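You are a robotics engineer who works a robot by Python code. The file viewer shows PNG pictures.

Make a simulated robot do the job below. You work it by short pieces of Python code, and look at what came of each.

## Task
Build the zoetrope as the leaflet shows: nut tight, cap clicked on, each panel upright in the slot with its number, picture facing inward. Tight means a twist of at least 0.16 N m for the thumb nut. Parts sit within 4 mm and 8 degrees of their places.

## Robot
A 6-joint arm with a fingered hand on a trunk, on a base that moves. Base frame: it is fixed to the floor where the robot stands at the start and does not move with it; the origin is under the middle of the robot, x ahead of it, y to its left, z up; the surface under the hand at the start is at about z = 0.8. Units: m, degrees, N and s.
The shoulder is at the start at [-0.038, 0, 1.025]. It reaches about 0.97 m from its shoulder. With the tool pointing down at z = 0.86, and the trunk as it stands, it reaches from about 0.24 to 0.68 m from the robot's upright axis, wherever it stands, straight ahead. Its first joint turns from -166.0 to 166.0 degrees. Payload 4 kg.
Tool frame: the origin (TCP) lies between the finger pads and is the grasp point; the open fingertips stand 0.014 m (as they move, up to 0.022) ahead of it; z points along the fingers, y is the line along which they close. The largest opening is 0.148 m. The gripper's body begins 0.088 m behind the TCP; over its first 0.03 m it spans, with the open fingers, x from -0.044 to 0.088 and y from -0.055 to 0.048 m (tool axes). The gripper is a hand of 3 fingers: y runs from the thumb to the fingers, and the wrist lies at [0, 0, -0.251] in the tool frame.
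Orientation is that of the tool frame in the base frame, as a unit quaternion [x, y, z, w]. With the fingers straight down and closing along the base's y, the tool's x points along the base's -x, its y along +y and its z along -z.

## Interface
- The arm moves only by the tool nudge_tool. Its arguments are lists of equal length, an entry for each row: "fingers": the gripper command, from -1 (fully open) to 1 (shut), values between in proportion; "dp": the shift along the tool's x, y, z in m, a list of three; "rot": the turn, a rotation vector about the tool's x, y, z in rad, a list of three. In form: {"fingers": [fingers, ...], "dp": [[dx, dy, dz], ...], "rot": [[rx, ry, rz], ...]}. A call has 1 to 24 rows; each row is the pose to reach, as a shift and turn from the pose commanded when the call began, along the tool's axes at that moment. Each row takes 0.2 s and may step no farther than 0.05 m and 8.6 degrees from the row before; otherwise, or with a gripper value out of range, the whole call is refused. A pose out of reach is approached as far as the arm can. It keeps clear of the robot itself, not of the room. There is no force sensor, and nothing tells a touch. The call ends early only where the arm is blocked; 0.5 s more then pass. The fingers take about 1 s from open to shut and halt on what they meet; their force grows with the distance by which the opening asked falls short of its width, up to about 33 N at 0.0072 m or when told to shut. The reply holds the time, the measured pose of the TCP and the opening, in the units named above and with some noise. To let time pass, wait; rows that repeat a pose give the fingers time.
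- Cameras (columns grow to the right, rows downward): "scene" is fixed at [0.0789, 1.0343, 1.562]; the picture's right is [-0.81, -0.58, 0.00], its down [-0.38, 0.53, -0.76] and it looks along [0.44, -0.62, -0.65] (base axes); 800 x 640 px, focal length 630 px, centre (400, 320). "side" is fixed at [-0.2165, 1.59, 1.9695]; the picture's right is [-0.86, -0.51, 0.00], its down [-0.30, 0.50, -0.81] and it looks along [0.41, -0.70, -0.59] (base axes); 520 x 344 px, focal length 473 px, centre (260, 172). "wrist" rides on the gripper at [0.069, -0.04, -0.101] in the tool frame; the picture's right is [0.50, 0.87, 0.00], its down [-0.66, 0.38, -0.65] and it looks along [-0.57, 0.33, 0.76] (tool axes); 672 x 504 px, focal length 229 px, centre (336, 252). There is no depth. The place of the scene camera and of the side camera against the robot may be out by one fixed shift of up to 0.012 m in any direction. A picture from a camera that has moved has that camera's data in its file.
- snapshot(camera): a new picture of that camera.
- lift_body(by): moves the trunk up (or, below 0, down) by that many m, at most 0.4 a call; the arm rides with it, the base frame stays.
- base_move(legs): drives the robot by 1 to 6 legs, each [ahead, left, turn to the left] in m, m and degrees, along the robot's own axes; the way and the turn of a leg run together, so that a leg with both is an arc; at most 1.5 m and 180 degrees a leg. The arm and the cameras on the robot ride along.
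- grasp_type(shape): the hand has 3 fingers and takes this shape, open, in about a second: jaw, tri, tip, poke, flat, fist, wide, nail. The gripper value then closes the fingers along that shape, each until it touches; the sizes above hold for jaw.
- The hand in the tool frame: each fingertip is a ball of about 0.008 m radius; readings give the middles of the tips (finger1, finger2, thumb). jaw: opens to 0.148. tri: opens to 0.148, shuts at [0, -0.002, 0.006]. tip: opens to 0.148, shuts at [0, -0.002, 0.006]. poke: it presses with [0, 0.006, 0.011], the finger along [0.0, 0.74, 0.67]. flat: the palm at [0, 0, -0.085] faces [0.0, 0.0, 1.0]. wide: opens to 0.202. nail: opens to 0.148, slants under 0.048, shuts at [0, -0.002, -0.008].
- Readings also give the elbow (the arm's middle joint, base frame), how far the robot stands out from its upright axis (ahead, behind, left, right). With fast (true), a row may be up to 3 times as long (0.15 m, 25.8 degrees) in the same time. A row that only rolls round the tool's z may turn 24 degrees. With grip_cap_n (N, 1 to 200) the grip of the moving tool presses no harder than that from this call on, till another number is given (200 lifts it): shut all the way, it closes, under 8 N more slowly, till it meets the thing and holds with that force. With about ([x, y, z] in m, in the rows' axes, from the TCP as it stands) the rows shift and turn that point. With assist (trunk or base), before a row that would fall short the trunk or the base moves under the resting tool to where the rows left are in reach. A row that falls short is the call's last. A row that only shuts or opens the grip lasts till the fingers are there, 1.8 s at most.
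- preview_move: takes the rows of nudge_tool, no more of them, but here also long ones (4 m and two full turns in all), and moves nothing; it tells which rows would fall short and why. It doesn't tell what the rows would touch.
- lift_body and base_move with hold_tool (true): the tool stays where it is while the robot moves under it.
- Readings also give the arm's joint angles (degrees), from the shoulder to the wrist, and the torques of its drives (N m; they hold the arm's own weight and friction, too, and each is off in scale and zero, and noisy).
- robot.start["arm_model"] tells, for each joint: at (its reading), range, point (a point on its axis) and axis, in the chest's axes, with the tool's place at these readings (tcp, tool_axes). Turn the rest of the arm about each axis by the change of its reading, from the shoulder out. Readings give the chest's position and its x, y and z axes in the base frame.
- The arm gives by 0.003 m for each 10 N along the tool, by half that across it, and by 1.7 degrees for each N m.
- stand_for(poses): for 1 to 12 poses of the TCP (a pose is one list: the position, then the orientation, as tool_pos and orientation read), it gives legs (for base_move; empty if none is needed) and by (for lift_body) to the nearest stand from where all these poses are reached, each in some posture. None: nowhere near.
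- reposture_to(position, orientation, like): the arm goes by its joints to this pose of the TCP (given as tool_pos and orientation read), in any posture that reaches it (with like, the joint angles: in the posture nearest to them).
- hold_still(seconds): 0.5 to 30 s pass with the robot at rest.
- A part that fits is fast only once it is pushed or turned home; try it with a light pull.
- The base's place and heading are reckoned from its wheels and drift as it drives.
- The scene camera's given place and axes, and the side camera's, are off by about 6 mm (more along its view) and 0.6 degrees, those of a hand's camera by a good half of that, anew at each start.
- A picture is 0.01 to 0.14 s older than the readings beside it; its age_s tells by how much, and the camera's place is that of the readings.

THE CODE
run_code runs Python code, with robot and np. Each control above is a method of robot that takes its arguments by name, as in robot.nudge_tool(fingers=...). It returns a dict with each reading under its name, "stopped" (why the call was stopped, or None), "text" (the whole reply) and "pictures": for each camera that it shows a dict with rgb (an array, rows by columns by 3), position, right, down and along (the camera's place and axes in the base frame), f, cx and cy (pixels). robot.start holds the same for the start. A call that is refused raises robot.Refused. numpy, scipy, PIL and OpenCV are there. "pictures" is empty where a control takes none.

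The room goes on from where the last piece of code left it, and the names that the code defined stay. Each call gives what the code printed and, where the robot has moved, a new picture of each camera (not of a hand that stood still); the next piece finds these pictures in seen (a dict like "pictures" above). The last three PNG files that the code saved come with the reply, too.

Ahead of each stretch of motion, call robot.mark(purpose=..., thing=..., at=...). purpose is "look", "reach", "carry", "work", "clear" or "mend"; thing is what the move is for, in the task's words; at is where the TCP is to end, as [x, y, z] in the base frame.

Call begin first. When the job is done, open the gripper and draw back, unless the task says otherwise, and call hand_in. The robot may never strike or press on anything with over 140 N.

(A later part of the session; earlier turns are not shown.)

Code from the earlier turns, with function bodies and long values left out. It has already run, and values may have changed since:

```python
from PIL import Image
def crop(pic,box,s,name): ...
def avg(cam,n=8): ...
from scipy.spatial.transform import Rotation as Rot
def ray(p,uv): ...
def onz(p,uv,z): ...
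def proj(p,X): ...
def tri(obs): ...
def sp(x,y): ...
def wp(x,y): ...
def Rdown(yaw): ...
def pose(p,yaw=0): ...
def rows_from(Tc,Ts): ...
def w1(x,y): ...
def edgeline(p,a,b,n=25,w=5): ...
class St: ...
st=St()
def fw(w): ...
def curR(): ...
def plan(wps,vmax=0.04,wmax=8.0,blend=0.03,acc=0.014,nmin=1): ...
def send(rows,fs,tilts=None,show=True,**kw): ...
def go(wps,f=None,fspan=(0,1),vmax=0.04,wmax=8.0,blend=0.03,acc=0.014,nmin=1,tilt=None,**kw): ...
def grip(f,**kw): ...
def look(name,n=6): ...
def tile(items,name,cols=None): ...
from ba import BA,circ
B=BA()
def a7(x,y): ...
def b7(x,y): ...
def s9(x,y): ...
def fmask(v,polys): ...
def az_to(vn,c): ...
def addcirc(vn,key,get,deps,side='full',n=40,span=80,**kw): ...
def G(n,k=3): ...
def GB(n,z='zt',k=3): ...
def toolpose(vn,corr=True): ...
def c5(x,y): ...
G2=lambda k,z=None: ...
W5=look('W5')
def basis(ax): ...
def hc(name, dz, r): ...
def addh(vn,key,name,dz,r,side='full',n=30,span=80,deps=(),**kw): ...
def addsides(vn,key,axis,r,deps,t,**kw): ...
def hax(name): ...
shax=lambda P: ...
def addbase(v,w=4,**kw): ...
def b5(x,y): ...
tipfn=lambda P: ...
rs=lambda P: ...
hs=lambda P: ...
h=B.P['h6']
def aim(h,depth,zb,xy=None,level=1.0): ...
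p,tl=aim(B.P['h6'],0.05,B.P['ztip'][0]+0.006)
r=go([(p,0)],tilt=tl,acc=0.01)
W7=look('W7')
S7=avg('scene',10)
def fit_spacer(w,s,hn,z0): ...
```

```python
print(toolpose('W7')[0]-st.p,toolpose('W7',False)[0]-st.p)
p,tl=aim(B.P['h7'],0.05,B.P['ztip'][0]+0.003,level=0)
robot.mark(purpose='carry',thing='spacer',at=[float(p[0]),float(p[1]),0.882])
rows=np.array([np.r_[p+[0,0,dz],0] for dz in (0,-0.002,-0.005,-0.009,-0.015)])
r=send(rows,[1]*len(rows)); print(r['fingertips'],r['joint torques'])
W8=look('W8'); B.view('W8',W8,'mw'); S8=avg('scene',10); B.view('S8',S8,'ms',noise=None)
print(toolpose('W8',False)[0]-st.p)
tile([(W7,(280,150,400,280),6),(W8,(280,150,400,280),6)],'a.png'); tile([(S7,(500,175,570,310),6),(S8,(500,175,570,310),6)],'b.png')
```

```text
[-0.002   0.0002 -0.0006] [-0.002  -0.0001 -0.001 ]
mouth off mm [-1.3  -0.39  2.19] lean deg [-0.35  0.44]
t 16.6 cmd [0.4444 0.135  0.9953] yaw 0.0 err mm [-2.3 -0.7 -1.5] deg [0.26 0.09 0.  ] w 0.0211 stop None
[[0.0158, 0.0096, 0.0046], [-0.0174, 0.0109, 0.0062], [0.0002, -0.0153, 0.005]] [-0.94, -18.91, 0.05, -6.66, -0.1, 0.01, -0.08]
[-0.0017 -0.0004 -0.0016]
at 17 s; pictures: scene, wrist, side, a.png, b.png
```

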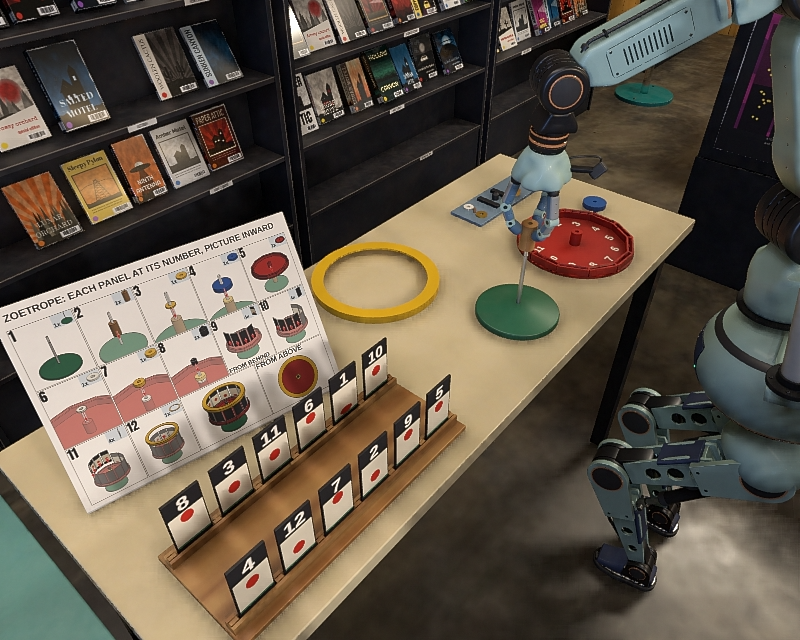

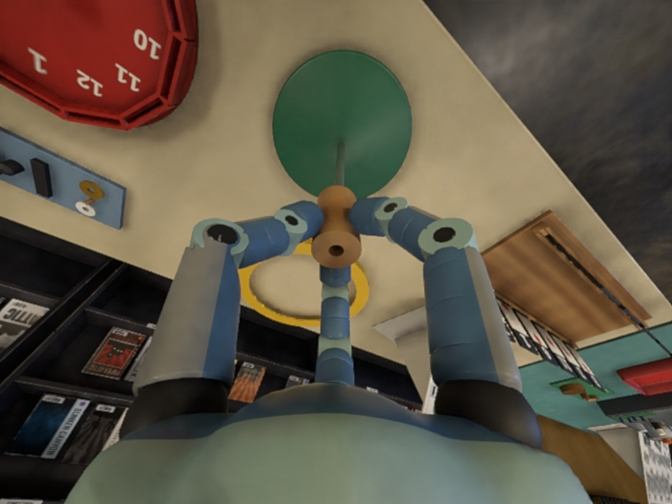

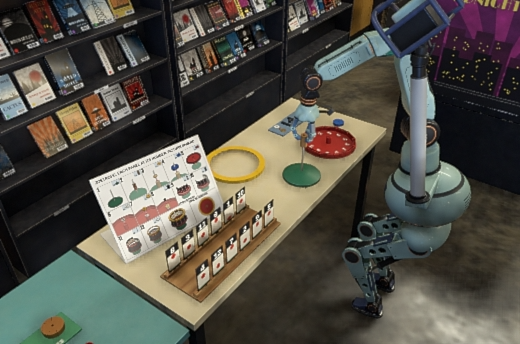

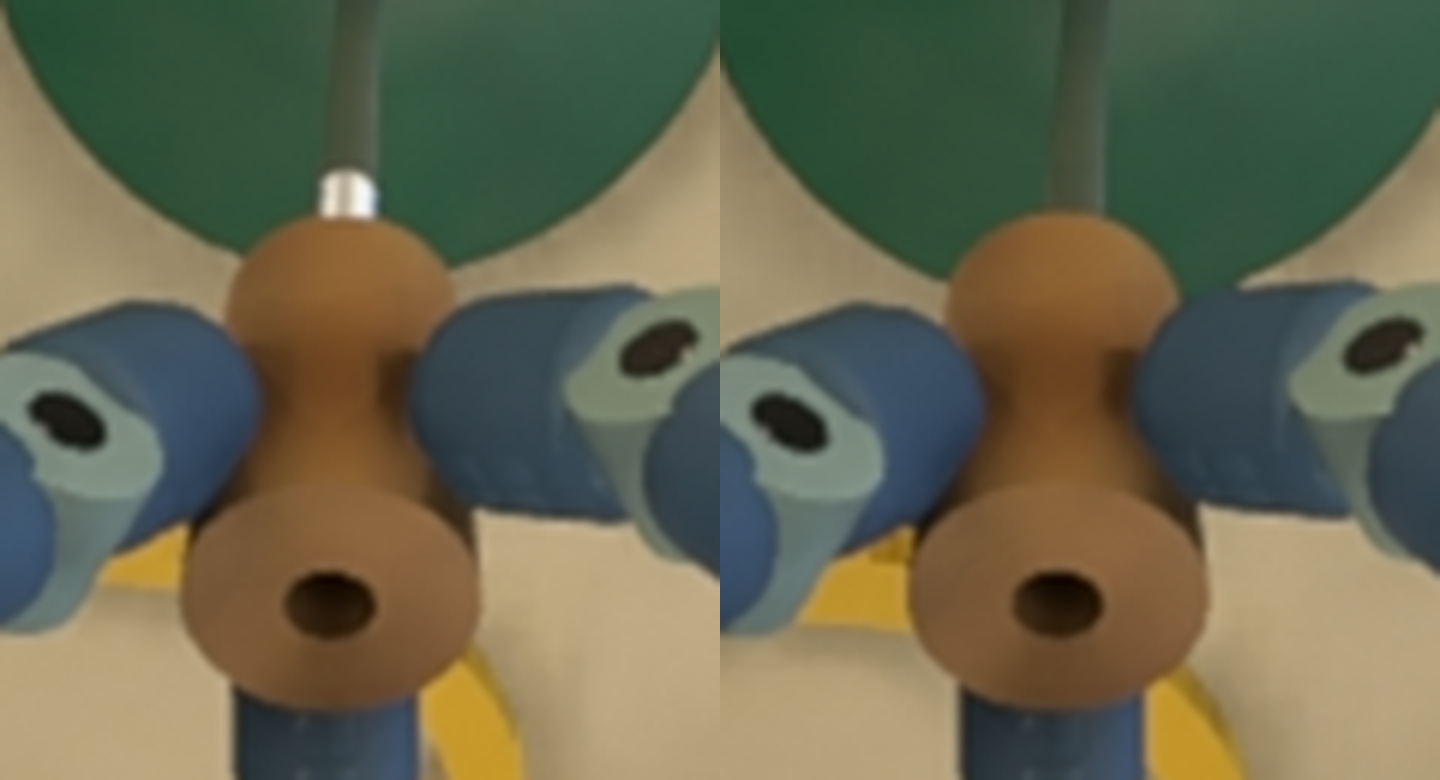

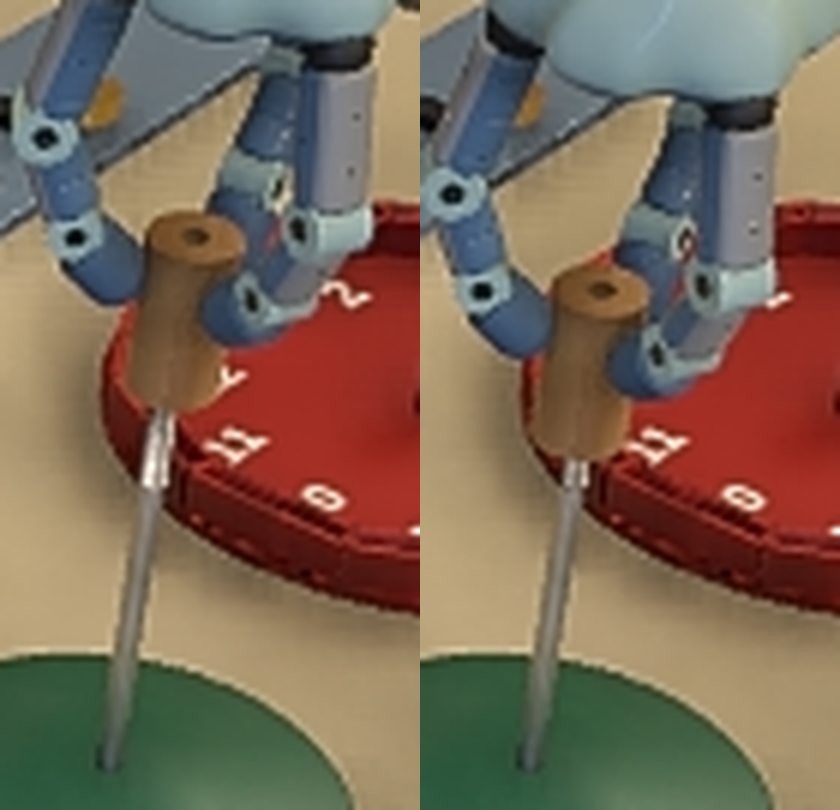

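```python
r=go([((st.p[0],st.p[1],0.8815),0)],vmax=0.025,acc=0.01); print(r['fingertips'],r['joint torques'])
W9=look('W9')
robot.mark(purpose='clear',thing='spacer',at=[float(st.p[0]),float(st.p[1]),1.0])
r=robot.grasp_type(shape='nail'); st.f=-1; st.last=r; print(r['text'])
W10=look('W10'); B.view('W10',W10,'mw'); S10=avg('scene',10); B.view('S10',S10,'ms',noise=None)
tile([(W9,(230,100,450,400),3.5),(W10,(230,100,450,400),3.5)],'a.png'); crop(S10,(460,190,590,350),6,'b.png')
```

```text
t 18.5 cmd [0.4444 0.135  0.8815] yaw 0.0 err mm [-2.  -0.9  0.9] deg [ 0.26 -0.03  0.01] w 0.0215 stop None
[[0.0158, 0.0096, 0.0046], [-0.0178, 0.0103, 0.005], [0.0008, -0.0162, 0.0061]] [-2.12, -21.3, 0.02, -5.12, 0.06, 0.18, -0.07]
t: 19.4
tool_pos: [0.4421, 0.1342, 0.8825]
orientation: [0.0, 1.0, -0.007, 0.02]
width: 0.1369
shape: nail
fingertips: [[0.0675, 0.0394, 0.0074], [-0.0678, 0.0389, 0.0068], [0.0005, -0.0781, 0.0074]]
joint angles: [-34.5, 13.2, 0.0, 114.4, -12.0, 42.8, -47.1]
joint torques: [-1.46, -21.51, -0.19, -5.98, -0.04, 0.09, -0.04]
elbow: [0.2262, -0.0302, 1.3557]
trunk travel left (down, up): [-0.175, 0.142]
robot x, y, heading: [0.0984, -0.0993, 0.3]
stands out: [0.424, 0.313, 0.335, 0.26]
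chest position: [0.0313, -0.1008, 1.03]
chest axes: [[0.9823, 0.0014, -0.1875], [-0.0015, 1.0, 0.0], [0.1875, 0.0003, 0.9823]]
at 20 s; pictures: scene, wrist, side, a.png, b.png
```

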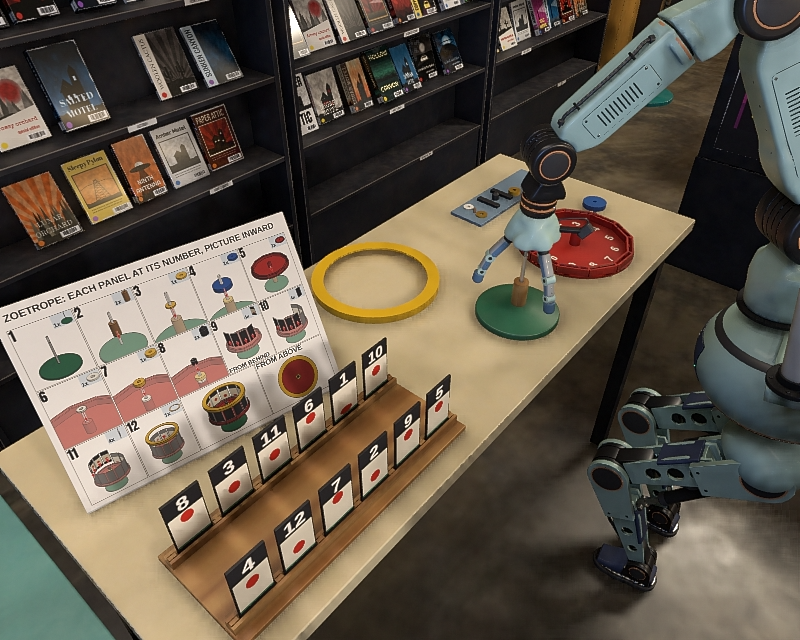

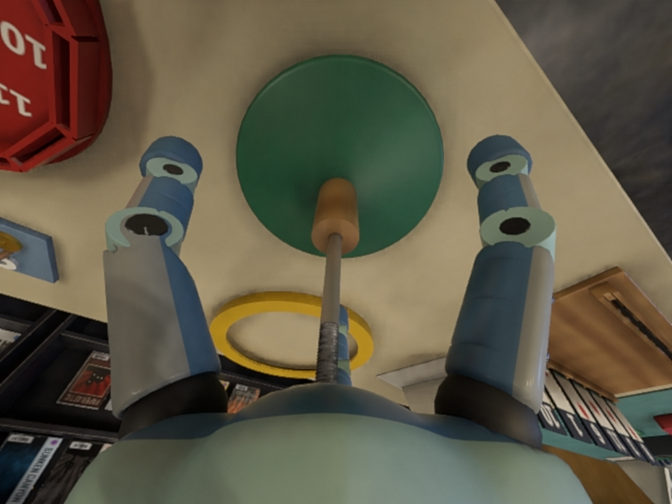

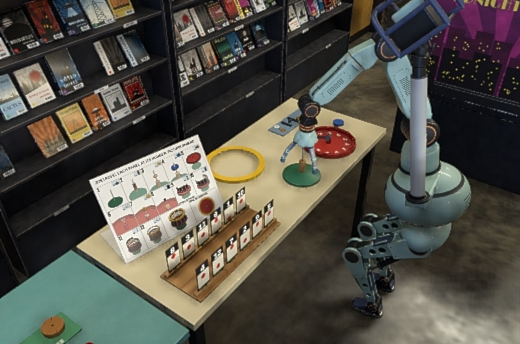

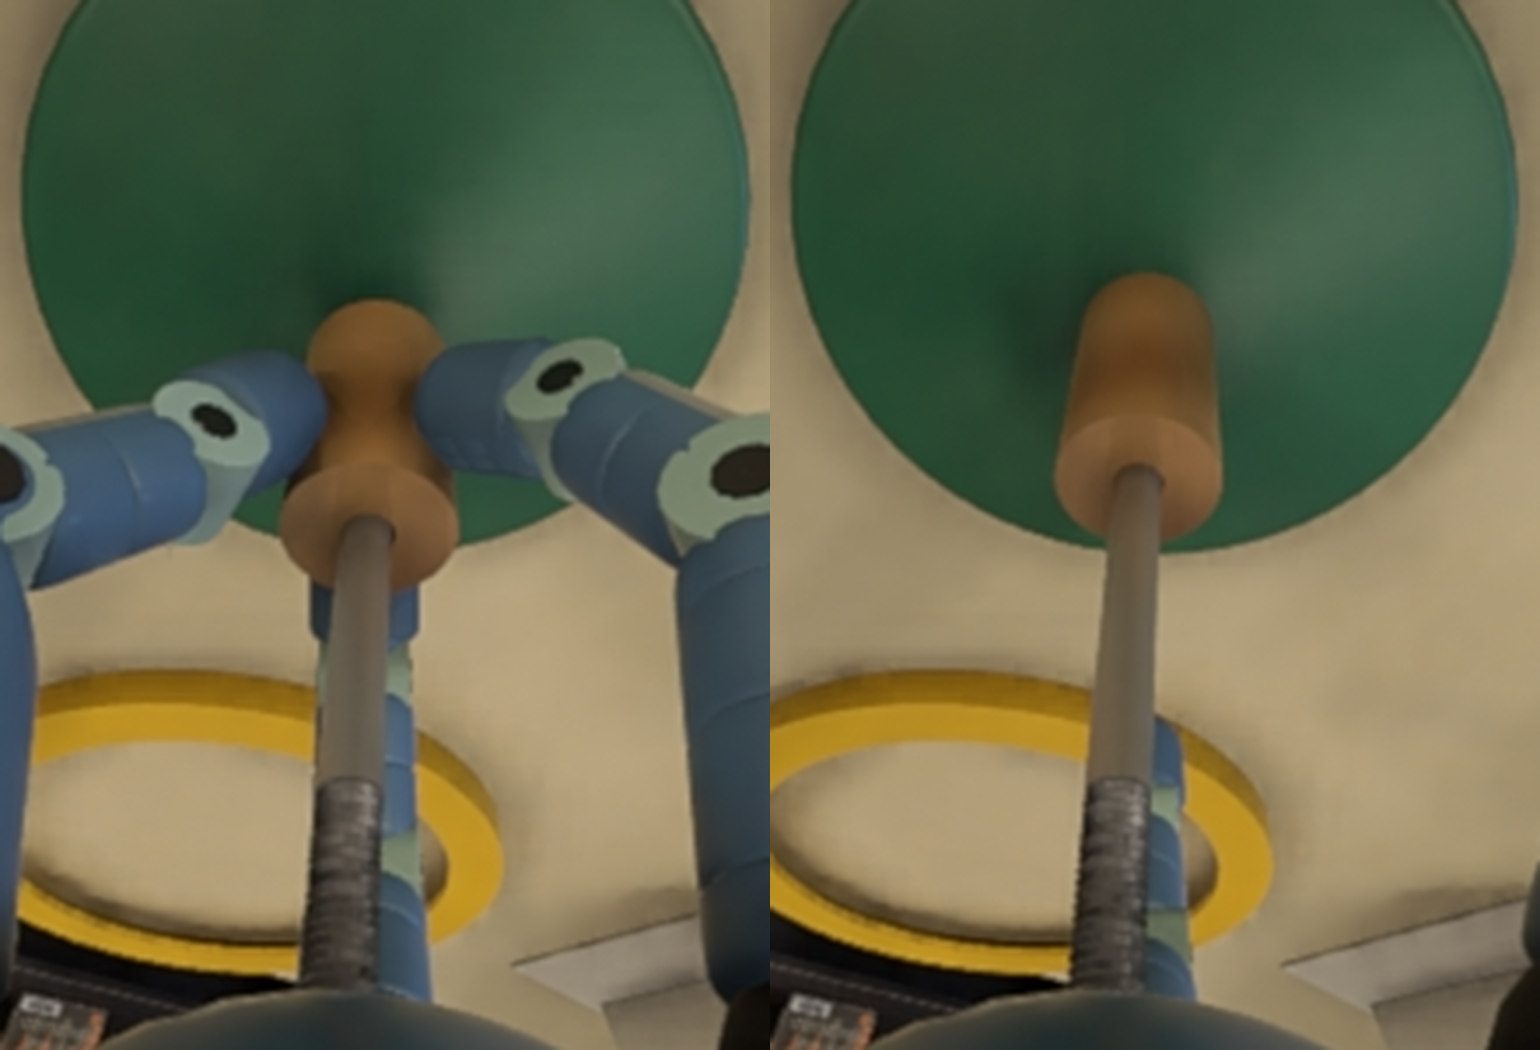

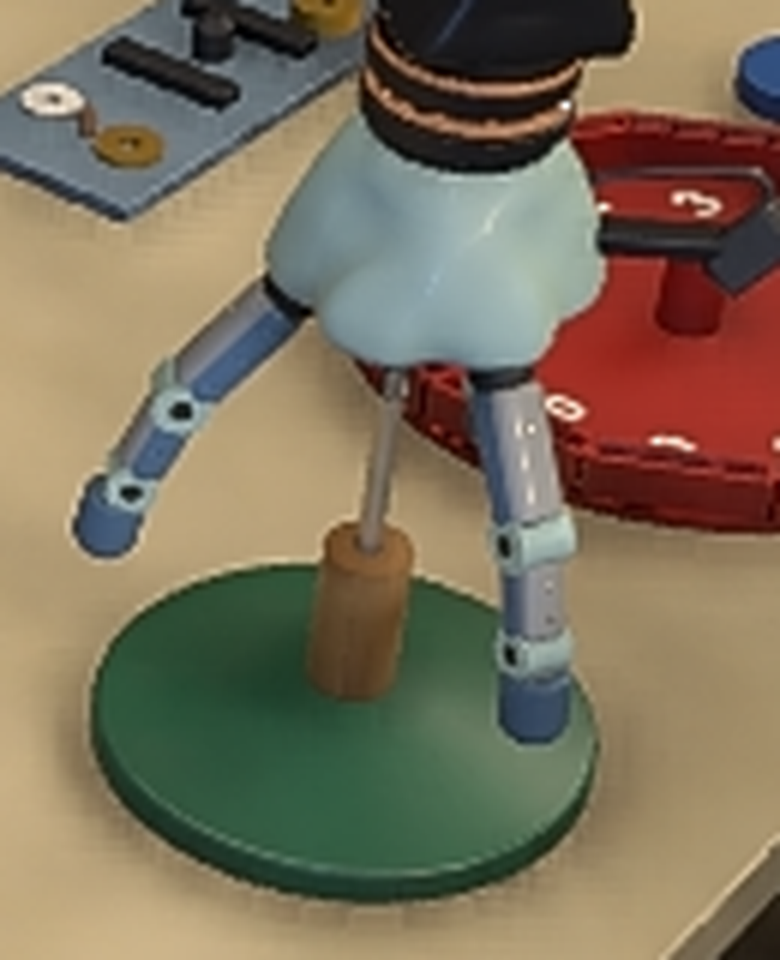

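```python
addcirc('W10','base_f',G('base'),['base'],'far',w=3,keep=lambda uv:~((uv[:,1]>200)&(abs(uv[:,0]-334)<28)))
addcirc('W10','base_t',G('base'),['base'],'near',w=3,span=70,sig=1.0)
B.add('zsp',[0.874]); B.add('spo',[0,0],0.0005)
GS=lambda k,dz=0:(lambda P:(P['base'][0]+P['spo'][0],P['base'][1]+P['spo'][1],P['zsp'][0]-dz,P['spacer'][k]))
addcirc('W10','spt',GS(3),['base','zsp','spacer','spo'],'far',w=4,keep=lambda uv:abs(uv[:,0]-333)>11)
addcirc('W10','spb',GS(3,0.05),['base','zsp','spacer','spo'],'near',w=4,span=70)
addcirc('S10','spb',GS(3,0.05),['base','zsp','spacer','spo'],'near',w=2,span=70,n=10)
addsides('W10','sh',shax,lambda P:P['rsh'][0],['base','rsh'],np.linspace(0.888,0.912,12),w=3)
addcirc('W10','ring_in',G('ring',4),['ring'],'near',w=3,keep=lambda uv:((uv[:,0]>230)&(uv[:,0]<315)))
B.run(ws=(None,2,1.5)); B.report(['mw','n_W10','zt','ztray','base','ztip','rsh','zsp','spo','brass','white'],keys=[k for k in B.obs if k[0] in('W10','S10')])
peg=tri([(B.cam('W2'),b7(481,549)),(B.cam('S'),s9(311,520))]); print('peg',peg)
b=B.P['brass']; print(np.degrees(np.arctan2(*(peg[0][:2]-b[:2])[::-1])))
robot.mark(purpose='reach',thing='brass washer',at=[float(b[0]),float(b[1]),0.85])
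r=go([((st.p[0],st.p[1],1.0),0),((b[0]-0.02,b[1]+0.03,0.93),10),((b[0],b[1],0.85),12)],f=fw(0.040),fspan=(0.25,0.8),tilt=Rot.identity(),blend=[0.025,0.06])
print(r['fingertips'])
W11=look('W11'); B.view('W11',W11,'mw'); S11=avg('scene',8); B.view('S11',S11,'ms',noise=None)
print(toolpose('W11',False)[0]-st.p)
T=np.linspace(0,6.28,40)
Image.fromarray(B.draw('W11',(200,100,480,330),5,[circ(*G('brass')(B.P),T),circ(*G('white')(B.P),T)])).save('a.png'); crop(S11,(430,120,560,240),7,'b.png')
```

```text
mw [ 1.11 -0.36  0.26 -1.22 -3.91  1.34] +- [1.12 1.3  1.42 1.18 1.93 2.11]
n_W10 [-0.33  0.7   0.1   0.5  -0.    0.31] +- [0.26 0.25 0.32 1.04 1.22 1.18]
zt [800.22] +- [1.69]
ztray [805.91] +- [1.7]
base [444.04 135.29 810.84  79.39] +- [1.3  1.09 1.66 0.16]
ztip [962.85] +- [1.73]
rsh [3.88 3.44 3.4 ] +- [0.06 0.27 0.13]
zsp [877.52] +- [1.66]
spo [-0.58 -0.16] +- [0.2  0.12]
brass [ 678.09 -134.9   810.38   14.08    4.09] +- [1.15 1.43 1.7  0.06 0.09]
white [ 720.24 -146.76  810.52   12.12    4.03] +- [1.22 1.54 1.7  0.06 0.1 ]
W10/base_f:30|0.08  W10/base_t:40|0.20  W10/spt:26|0.04  W10/spb:40|0.07  S10/spb:10|0.35  W10/sh1:12|0.13  W10/sh-1:12|0.07  W10/ring_in:19|0.07
peg (array([ 0.6984, -0.1366,  0.8182]), [array([0.4, 0.8]), array([0.2, 0.2])])
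-4.748977119652506
t 23.3 cmd [ 0.6781 -0.1349  0.85  ] yaw 12.0 err mm [-0.3 -0.8  1.5] deg [0.11 0.01 0.06] w 0.0394 stop None
[[0.0223, 0.0128, -0.0089], [-0.0228, 0.012, -0.0088], [-0.0001, -0.0291, -0.0083]]
[ 0.0002 -0.0005  0.0012]
at 23 s; pictures: scene, wrist, side, a.png, b.png
```

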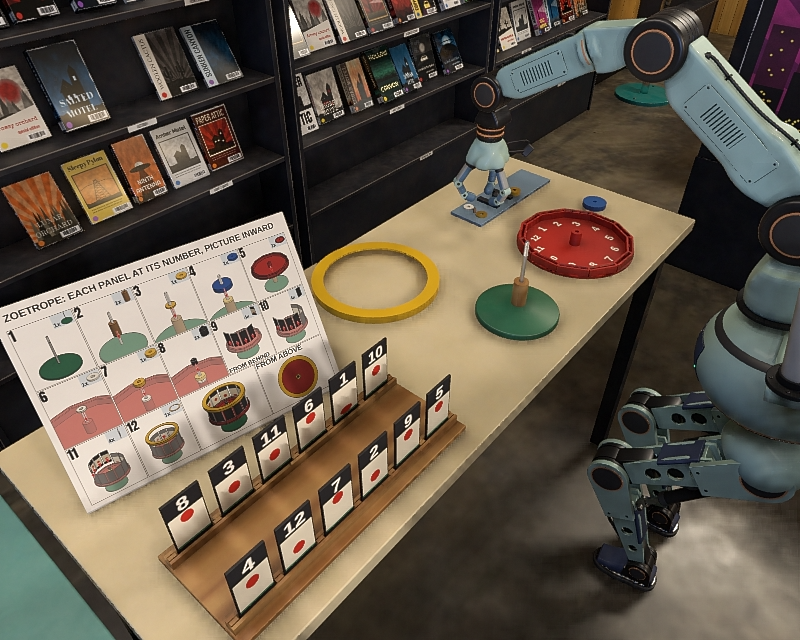

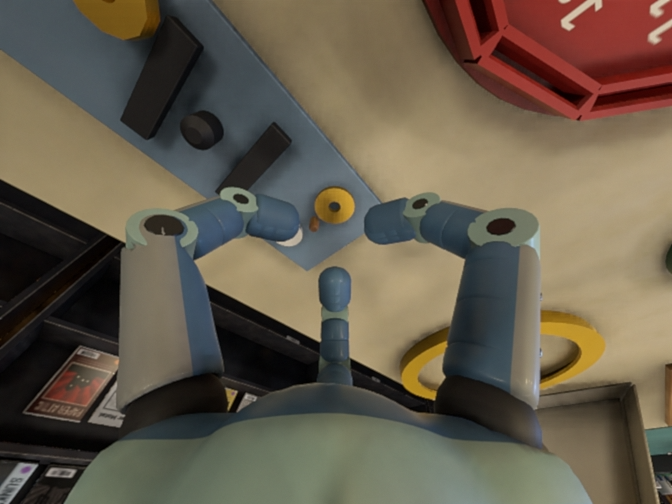

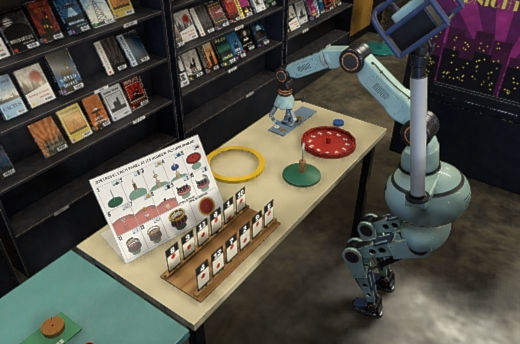

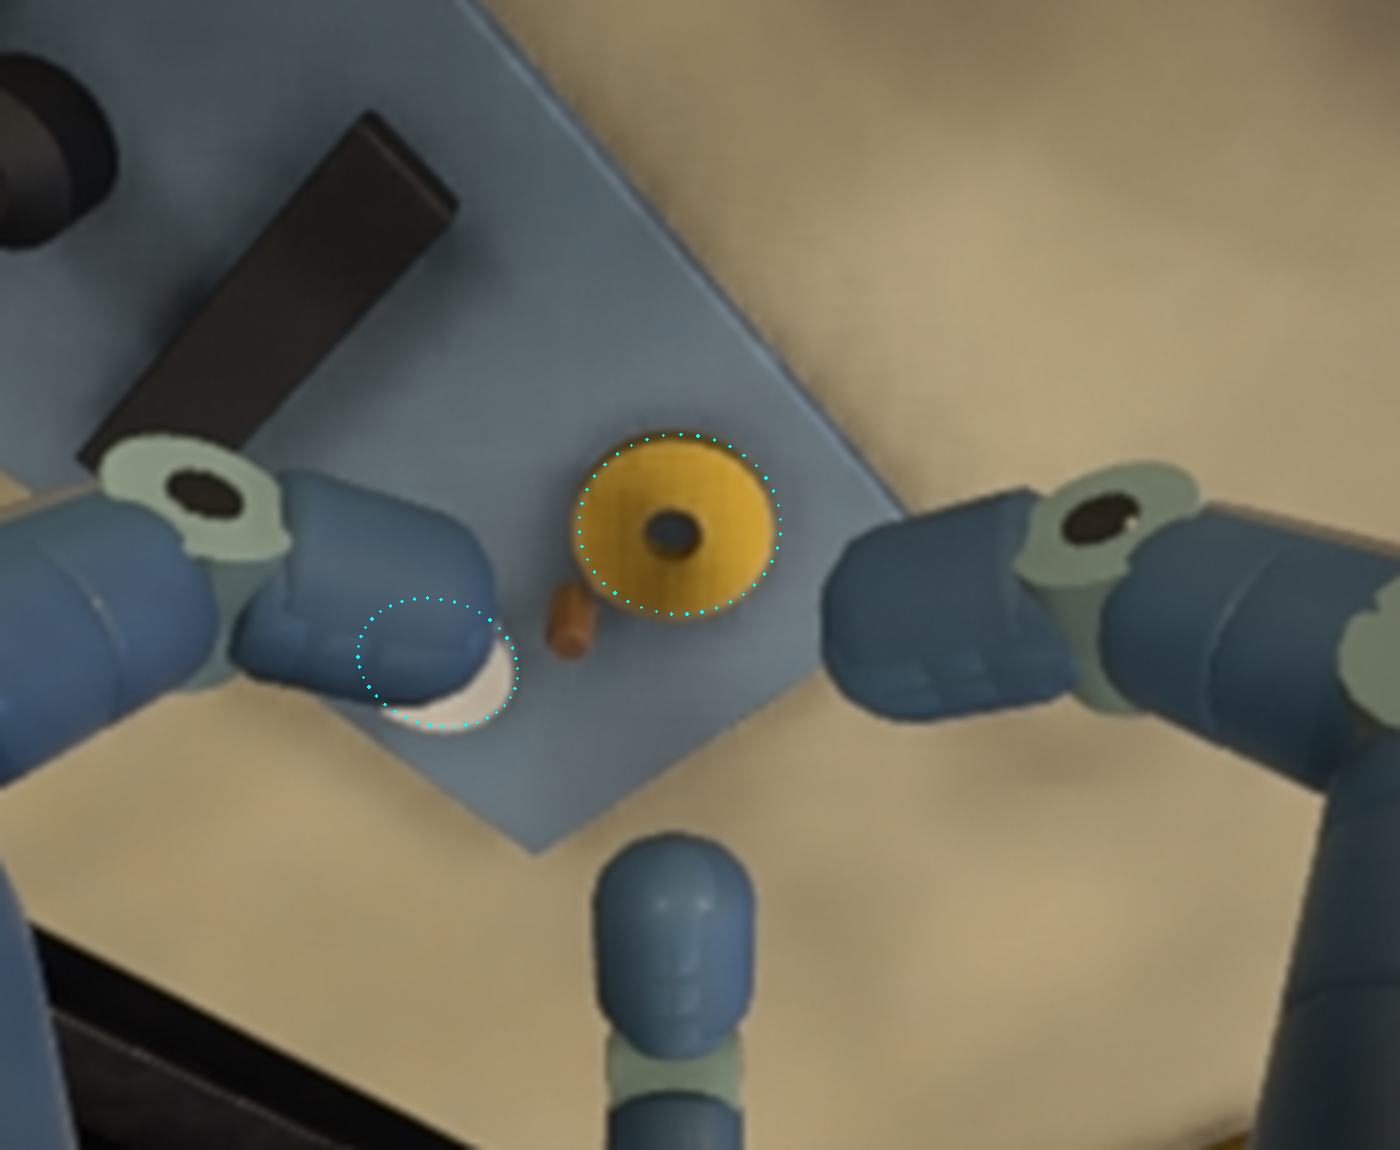

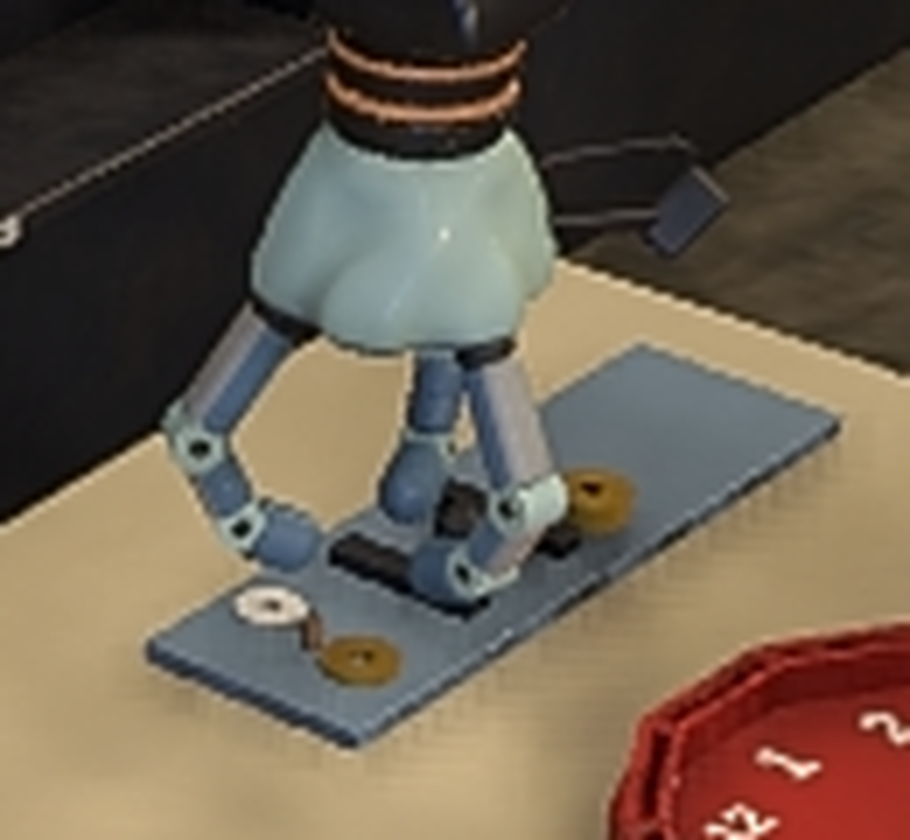

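```python
POLO=B.obs[('W2','brasso')]['pol']; POLI=B.obs[('W2','brassi')]['pol']
addcirc('W11','brasso',G('brass'),['brass'],'full',w=3,pol=POLO); addcirc('W11','brassi',G('brass',4),['brass'],'full',n=16,w=3,pol=POLI)
addcirc('W11','nuto',G('nut'),['nut'],'far',w=4,pol=POLO)
B.point('W11','tc1',c5(535,856),0.7,fn=lambda P:np.array([[P['tc1'][0],P['tc1'][1],P['ztray'][0]]]),deps=['tc1','ztray'])
addcirc('W11','ring_in',G('ring',4),['ring'],'near',w=3,keep=lambda uv:((uv[:,0]>550)|(uv[:,0]<440)))
addcirc('W11','ring_of',G('ring',3),['ring'],'far',w=3,keep=lambda uv:((uv[:,0]>550)|(uv[:,0]<440)))
B.run(ws=(None,2,1.5)); B.report(['mw','n_W11','zt','ztray','base','brass'],keys=[k for k in B.obs if k[0] in('W11',)])
e=toolpose('W11')[0]-st.p; print(e)
tgt=np.r_[B.P['brass'][:2],B.P['ztray'][0]-0.0005]-Rdown(12).apply([0,-0.002,0])
robot.mark(purpose='reach',thing='brass washer',at=list(map(float,tgt)))
c=tgt-e*[1,1,0]
r=go([(c+[0,0,0.02],12),(c,12)],acc=0.008,blend=0.01); print(r['fingertips'],r['joint torques'])
W12=look('W12'); B.view('W12',W12,'mw'); S12=avg('scene',8)
print(toolpose('W12',False)[0]-st.p)
Image.fromarray(B.draw('W12',(200,140,480,330),5,[circ(*G('brass')(B.P),T)])).save('a.png'); crop(S12,(440,160,530,235),10,'b.png')
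```

```text
mw [ 2.09 -0.13  0.57 -1.12 -3.54  0.28] +- [0.49 1.14 1.28 1.07 1.02 1.12]
n_W11 [-0.21  0.1  -0.38 -0.09  0.7  -0.15] +- [0.37 0.37 0.27 0.94 1.26 0.89]
zt [799.89] +- [1.65]
ztray [805.74] +- [1.66]
base [443.96 136.23 810.6   79.43] +- [0.6  0.52 1.64 0.13]
brass [ 678.85 -133.88  809.87   14.1     4.11] +- [0.56 0.58 1.65 0.05 0.06]
W11/brasso:40|0.07  W11/brassi:16|0.04  W11/nuto:13|0.28  W11/tc1:2|0.13  W11/ring_in:22|0.10  W11/ring_of:19|0.11
[-0.     -0.0004  0.0008]
t 24.7 cmd [ 0.6784 -0.1315  0.8052] yaw 12.0 err mm [1.1 0.6 2.7] deg [-0.43 -0.28  0.17] w 0.039 stop None
[[0.0243, 0.0137, -0.008], [-0.0232, 0.0147, -0.0085], [0.0005, -0.0267, -0.0093]] [0.61, -27.75, 0.13, -4.23, -0.09, -0.12, -0.02]
[-0.0011 -0.0001  0.0011]
at 25 s; pictures: scene, wrist, side, a.png, b.png
```

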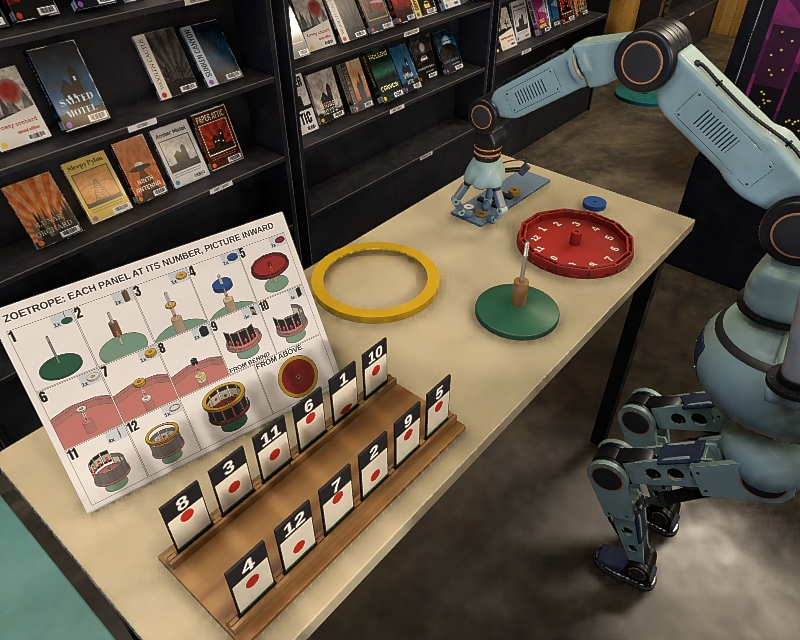

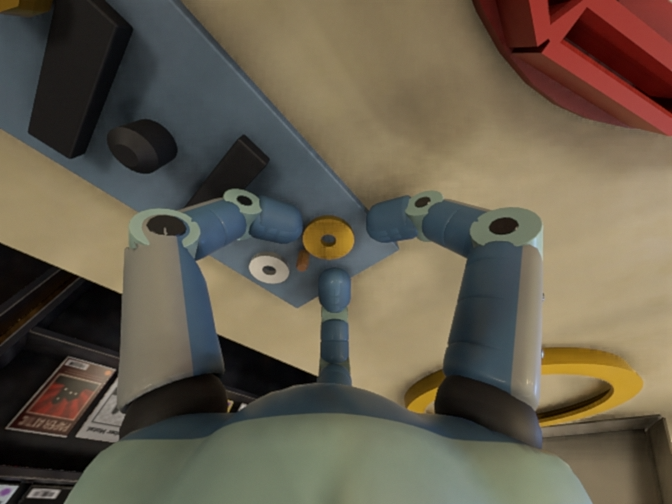

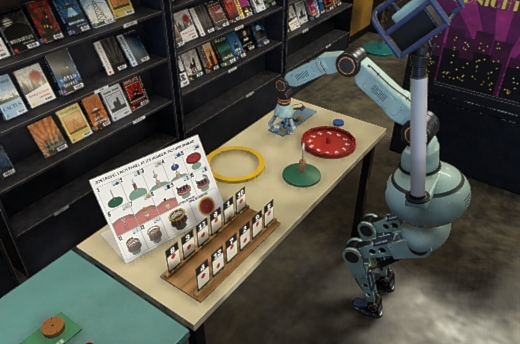

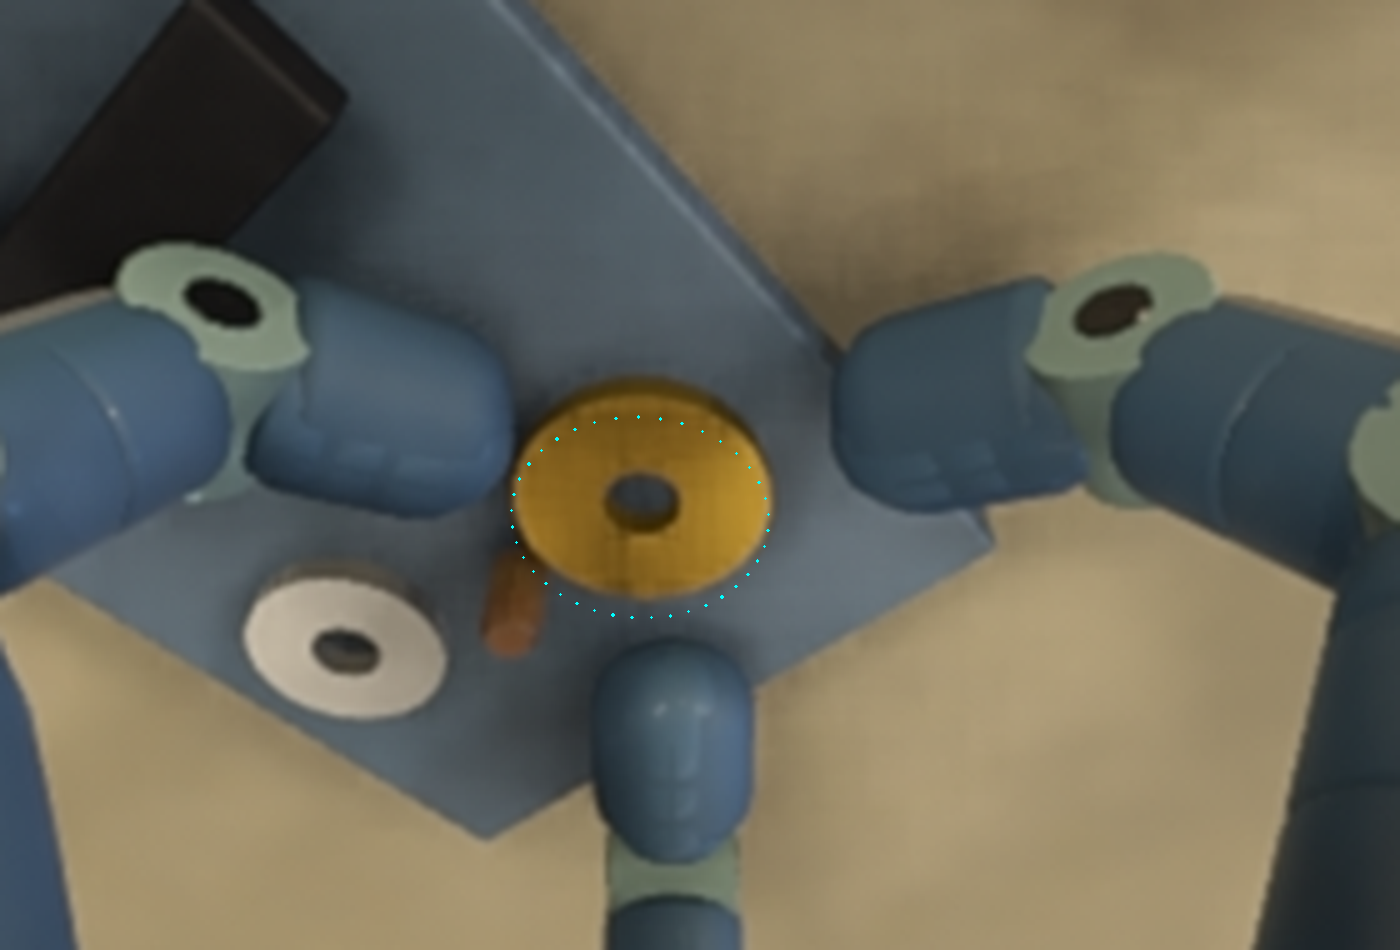

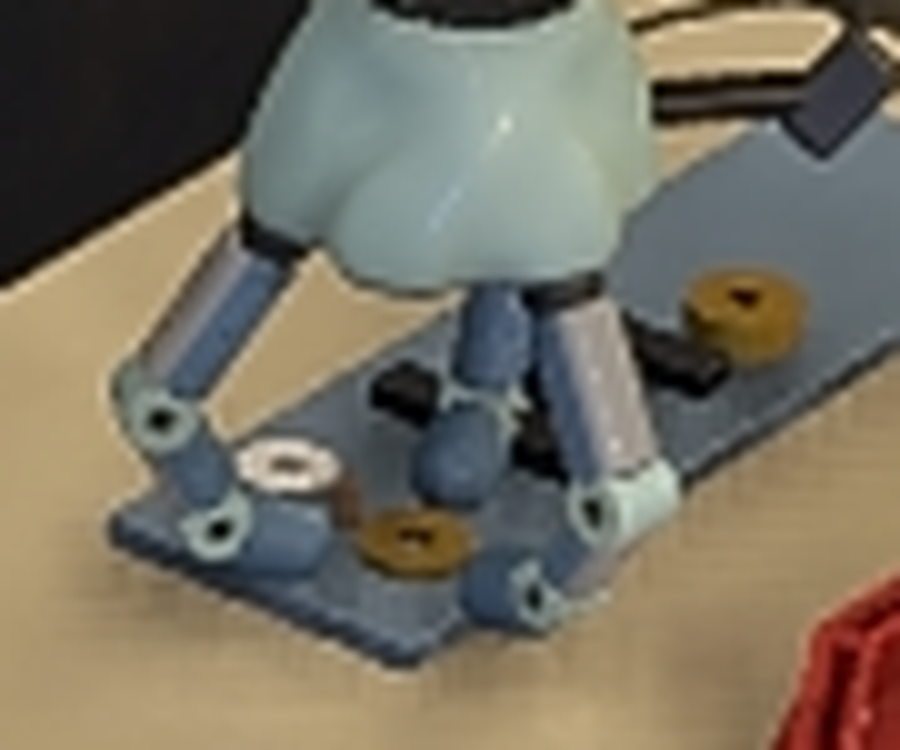

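```python
B.view('W12',W12,'mw',noise=(0.003,0.01))
def a5(x,y): return (200+x/5,140+y/5)
B.point('W12','brass',a5(642,502),0.5); B.point('W12','white',a5(346,651),0.5)
for n,uv in (('tc1',a5(486,838)),('tc2',a5(993,543))): B.point('W12',n,uv,0.7,fn=lambda P,n=n:np.array([[P[n][0],P[n][1],P['ztray'][0]]]),deps=[n,'ztray'])
K=[k for k in B.obs if k[0]=='W12']; B.solve(['n_W12'],K)
for n in ('brass','white'):
    addcirc('W12',n+'o',G(n),[n],'full',w=3,pol=POLO); addcirc('W12',n+'i',G(n,4),[n],'full',n=16,w=3,pol=POLI)
addcirc('W12','ring_in',G('ring',4),['ring'],'near',w=3,keep=lambda uv:((uv[:,0]>550)))
addcirc('W12','ring_of',G('ring',3),['ring'],'far',w=3,keep=lambda uv:((uv[:,0]>550)))
K=[k for k in B.obs if k[0]=='W12']; B.run(['n_W12'],K); B.report(['n_W12'],K)
p,R=toolpose('W12'); print(p,np.degrees((R*curR().inv()).as_rotvec()),[p+R.apply(f) for f in r['fingertips']])
print([ (np.round(l[0],3),l[5]) for l in st.log[-2:]])
crop(W12,(90,60,330,260),6,'a.png')
```

```text
n_W12 [1.2  0.84 1.94 9.7  0.27 0.7 ] +- [0.17 0.1  0.25 0.82 2.93 1.1 ]
W12/brass:2|0.22  W12/white:2|0.18  W12/tc1:2|0.23  W12/tc2:2|1.62  W12/brasso:40|0.15  W12/brassi:16|0.18  W12/whiteo:40|0.08  W12/whitei:16|0.06  W12/ring_in:2|0.68  W12/ring_of:7|0.32
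[ 0.6785 -0.1308  0.8083] [ 0.0315 -0.1067  0.217 ] [array([ 0.6519, -0.1226,  0.8163]), array([ 0.6981, -0.1115,  0.8169]), array([ 0.6837, -0.157 ,  0.8176])]
[(array([ 0.678, -0.135,  0.85 ]), [0.52, -34.11, 0.13, -6.69, -0.05, -0.05, -0.03]), (array([ 0.678, -0.132,  0.805]), [0.61, -27.75, 0.13, -4.23, -0.09, -0.12, -0.02])]
at 25 s; pictures: a.png
```

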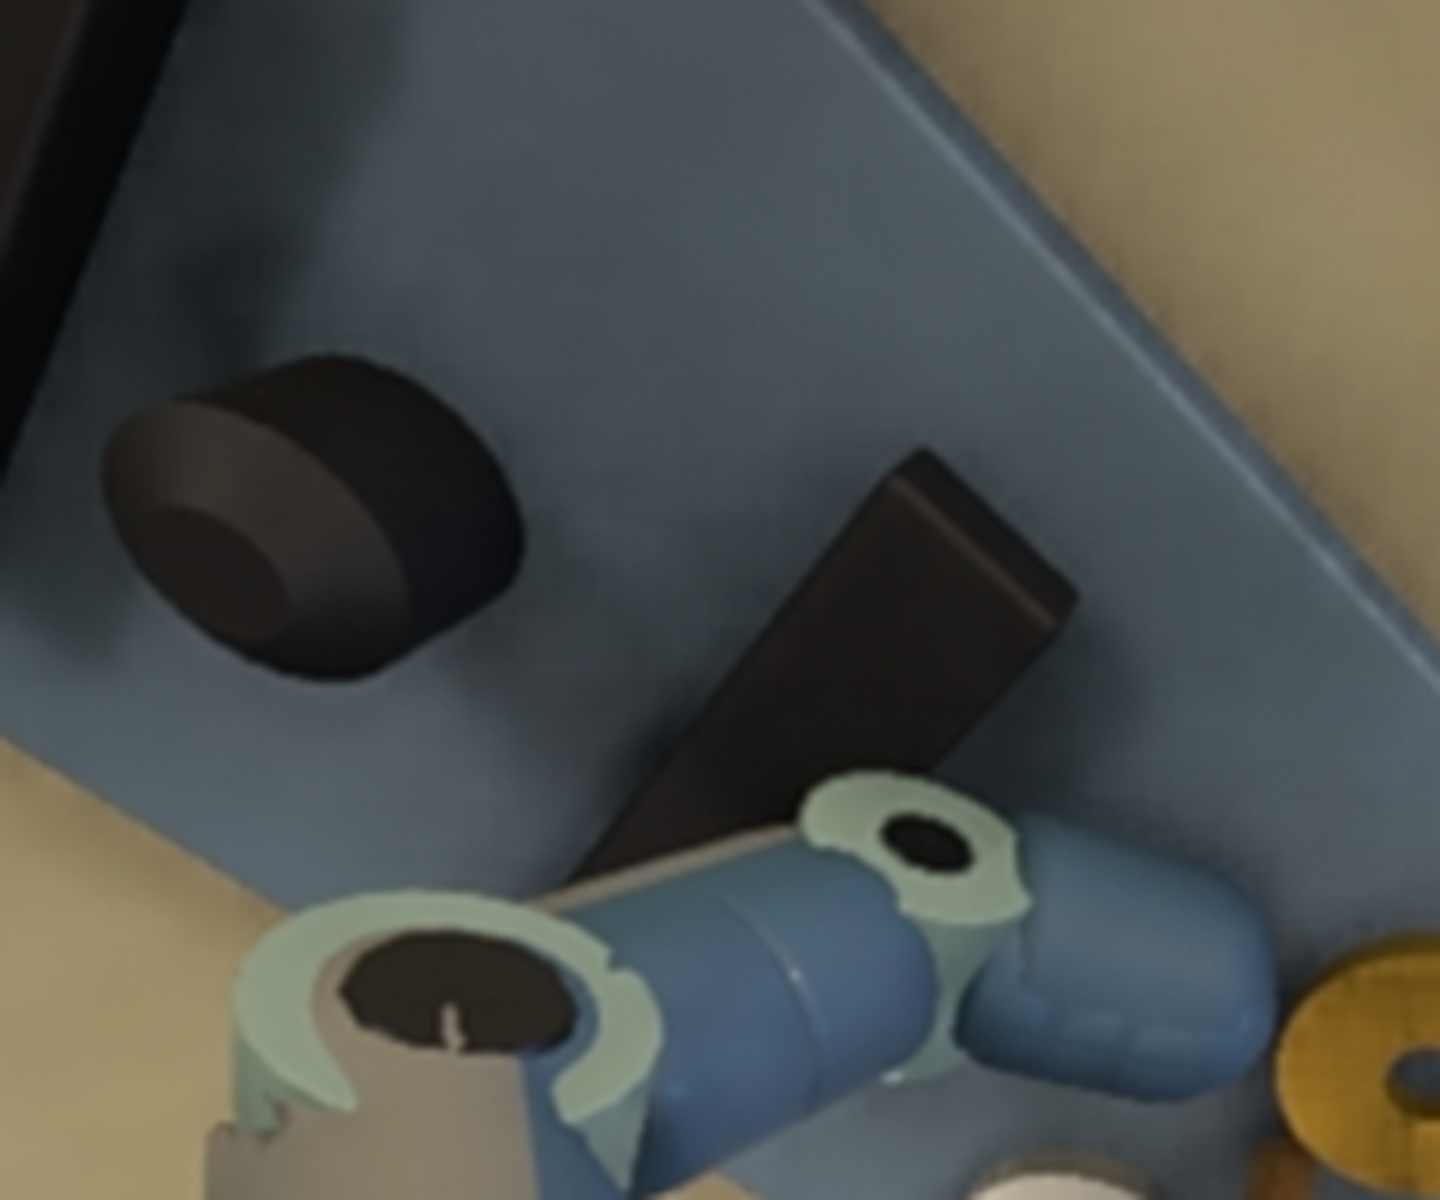

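```python
q=np.r_[st.p+[0,0,0.0015],st.yaw]
r=send(np.array([q,q]),[st.f,1.0],grip_cap_n=5); print(r['fingertips'],r['joint torques'])
W13=look('W13')
robot.mark(purpose='carry',thing='brass washer',at=[float(B.P['base'][0]),float(B.P['base'][1]),0.98])
r=send(np.array([q+[0,0,0.008*(i+1),0] for i in range(3)]),[1.0]*3); print(r['fingertips'],r['joint torques'])
W14=look('W14'); S14=avg('scene',8)
tile([(W13,(260,180,420,320),5),(W14,(260,180,420,320),5)],'a.png'); crop(S14,(440,160,530,235),10,'b.png')
```

```text
t 25.5 cmd [ 0.6784 -0.1315  0.8067] yaw 12.0 err mm [-2.  -0.2  1. ] deg [-0.11 -0.01  0.06] w 0.0282 stop None
[[0.0174, 0.0102, -0.0082], [-0.0177, 0.0116, -0.0085], [-0.0002, -0.0211, -0.0074]] [0.58, -31.97, 0.47, -6.51, 0.02, 0.05, -0.16]
t 26.6 cmd [ 0.6784 -0.1315  0.8307] yaw 12.0 err mm [-1.7 -1.  -0.1] deg [-0.11 -0.01  0.06] w 0.0091 stop None
[[0.0092, 0.0052, -0.0079], [-0.0105, 0.0059, -0.0079], [0.0, -0.0124, -0.0087]] [-0.32, -32.73, -0.09, -6.61, -0.06, -0.06, -0.04]
at 27 s; pictures: scene, wrist, side, a.png, b.png
```

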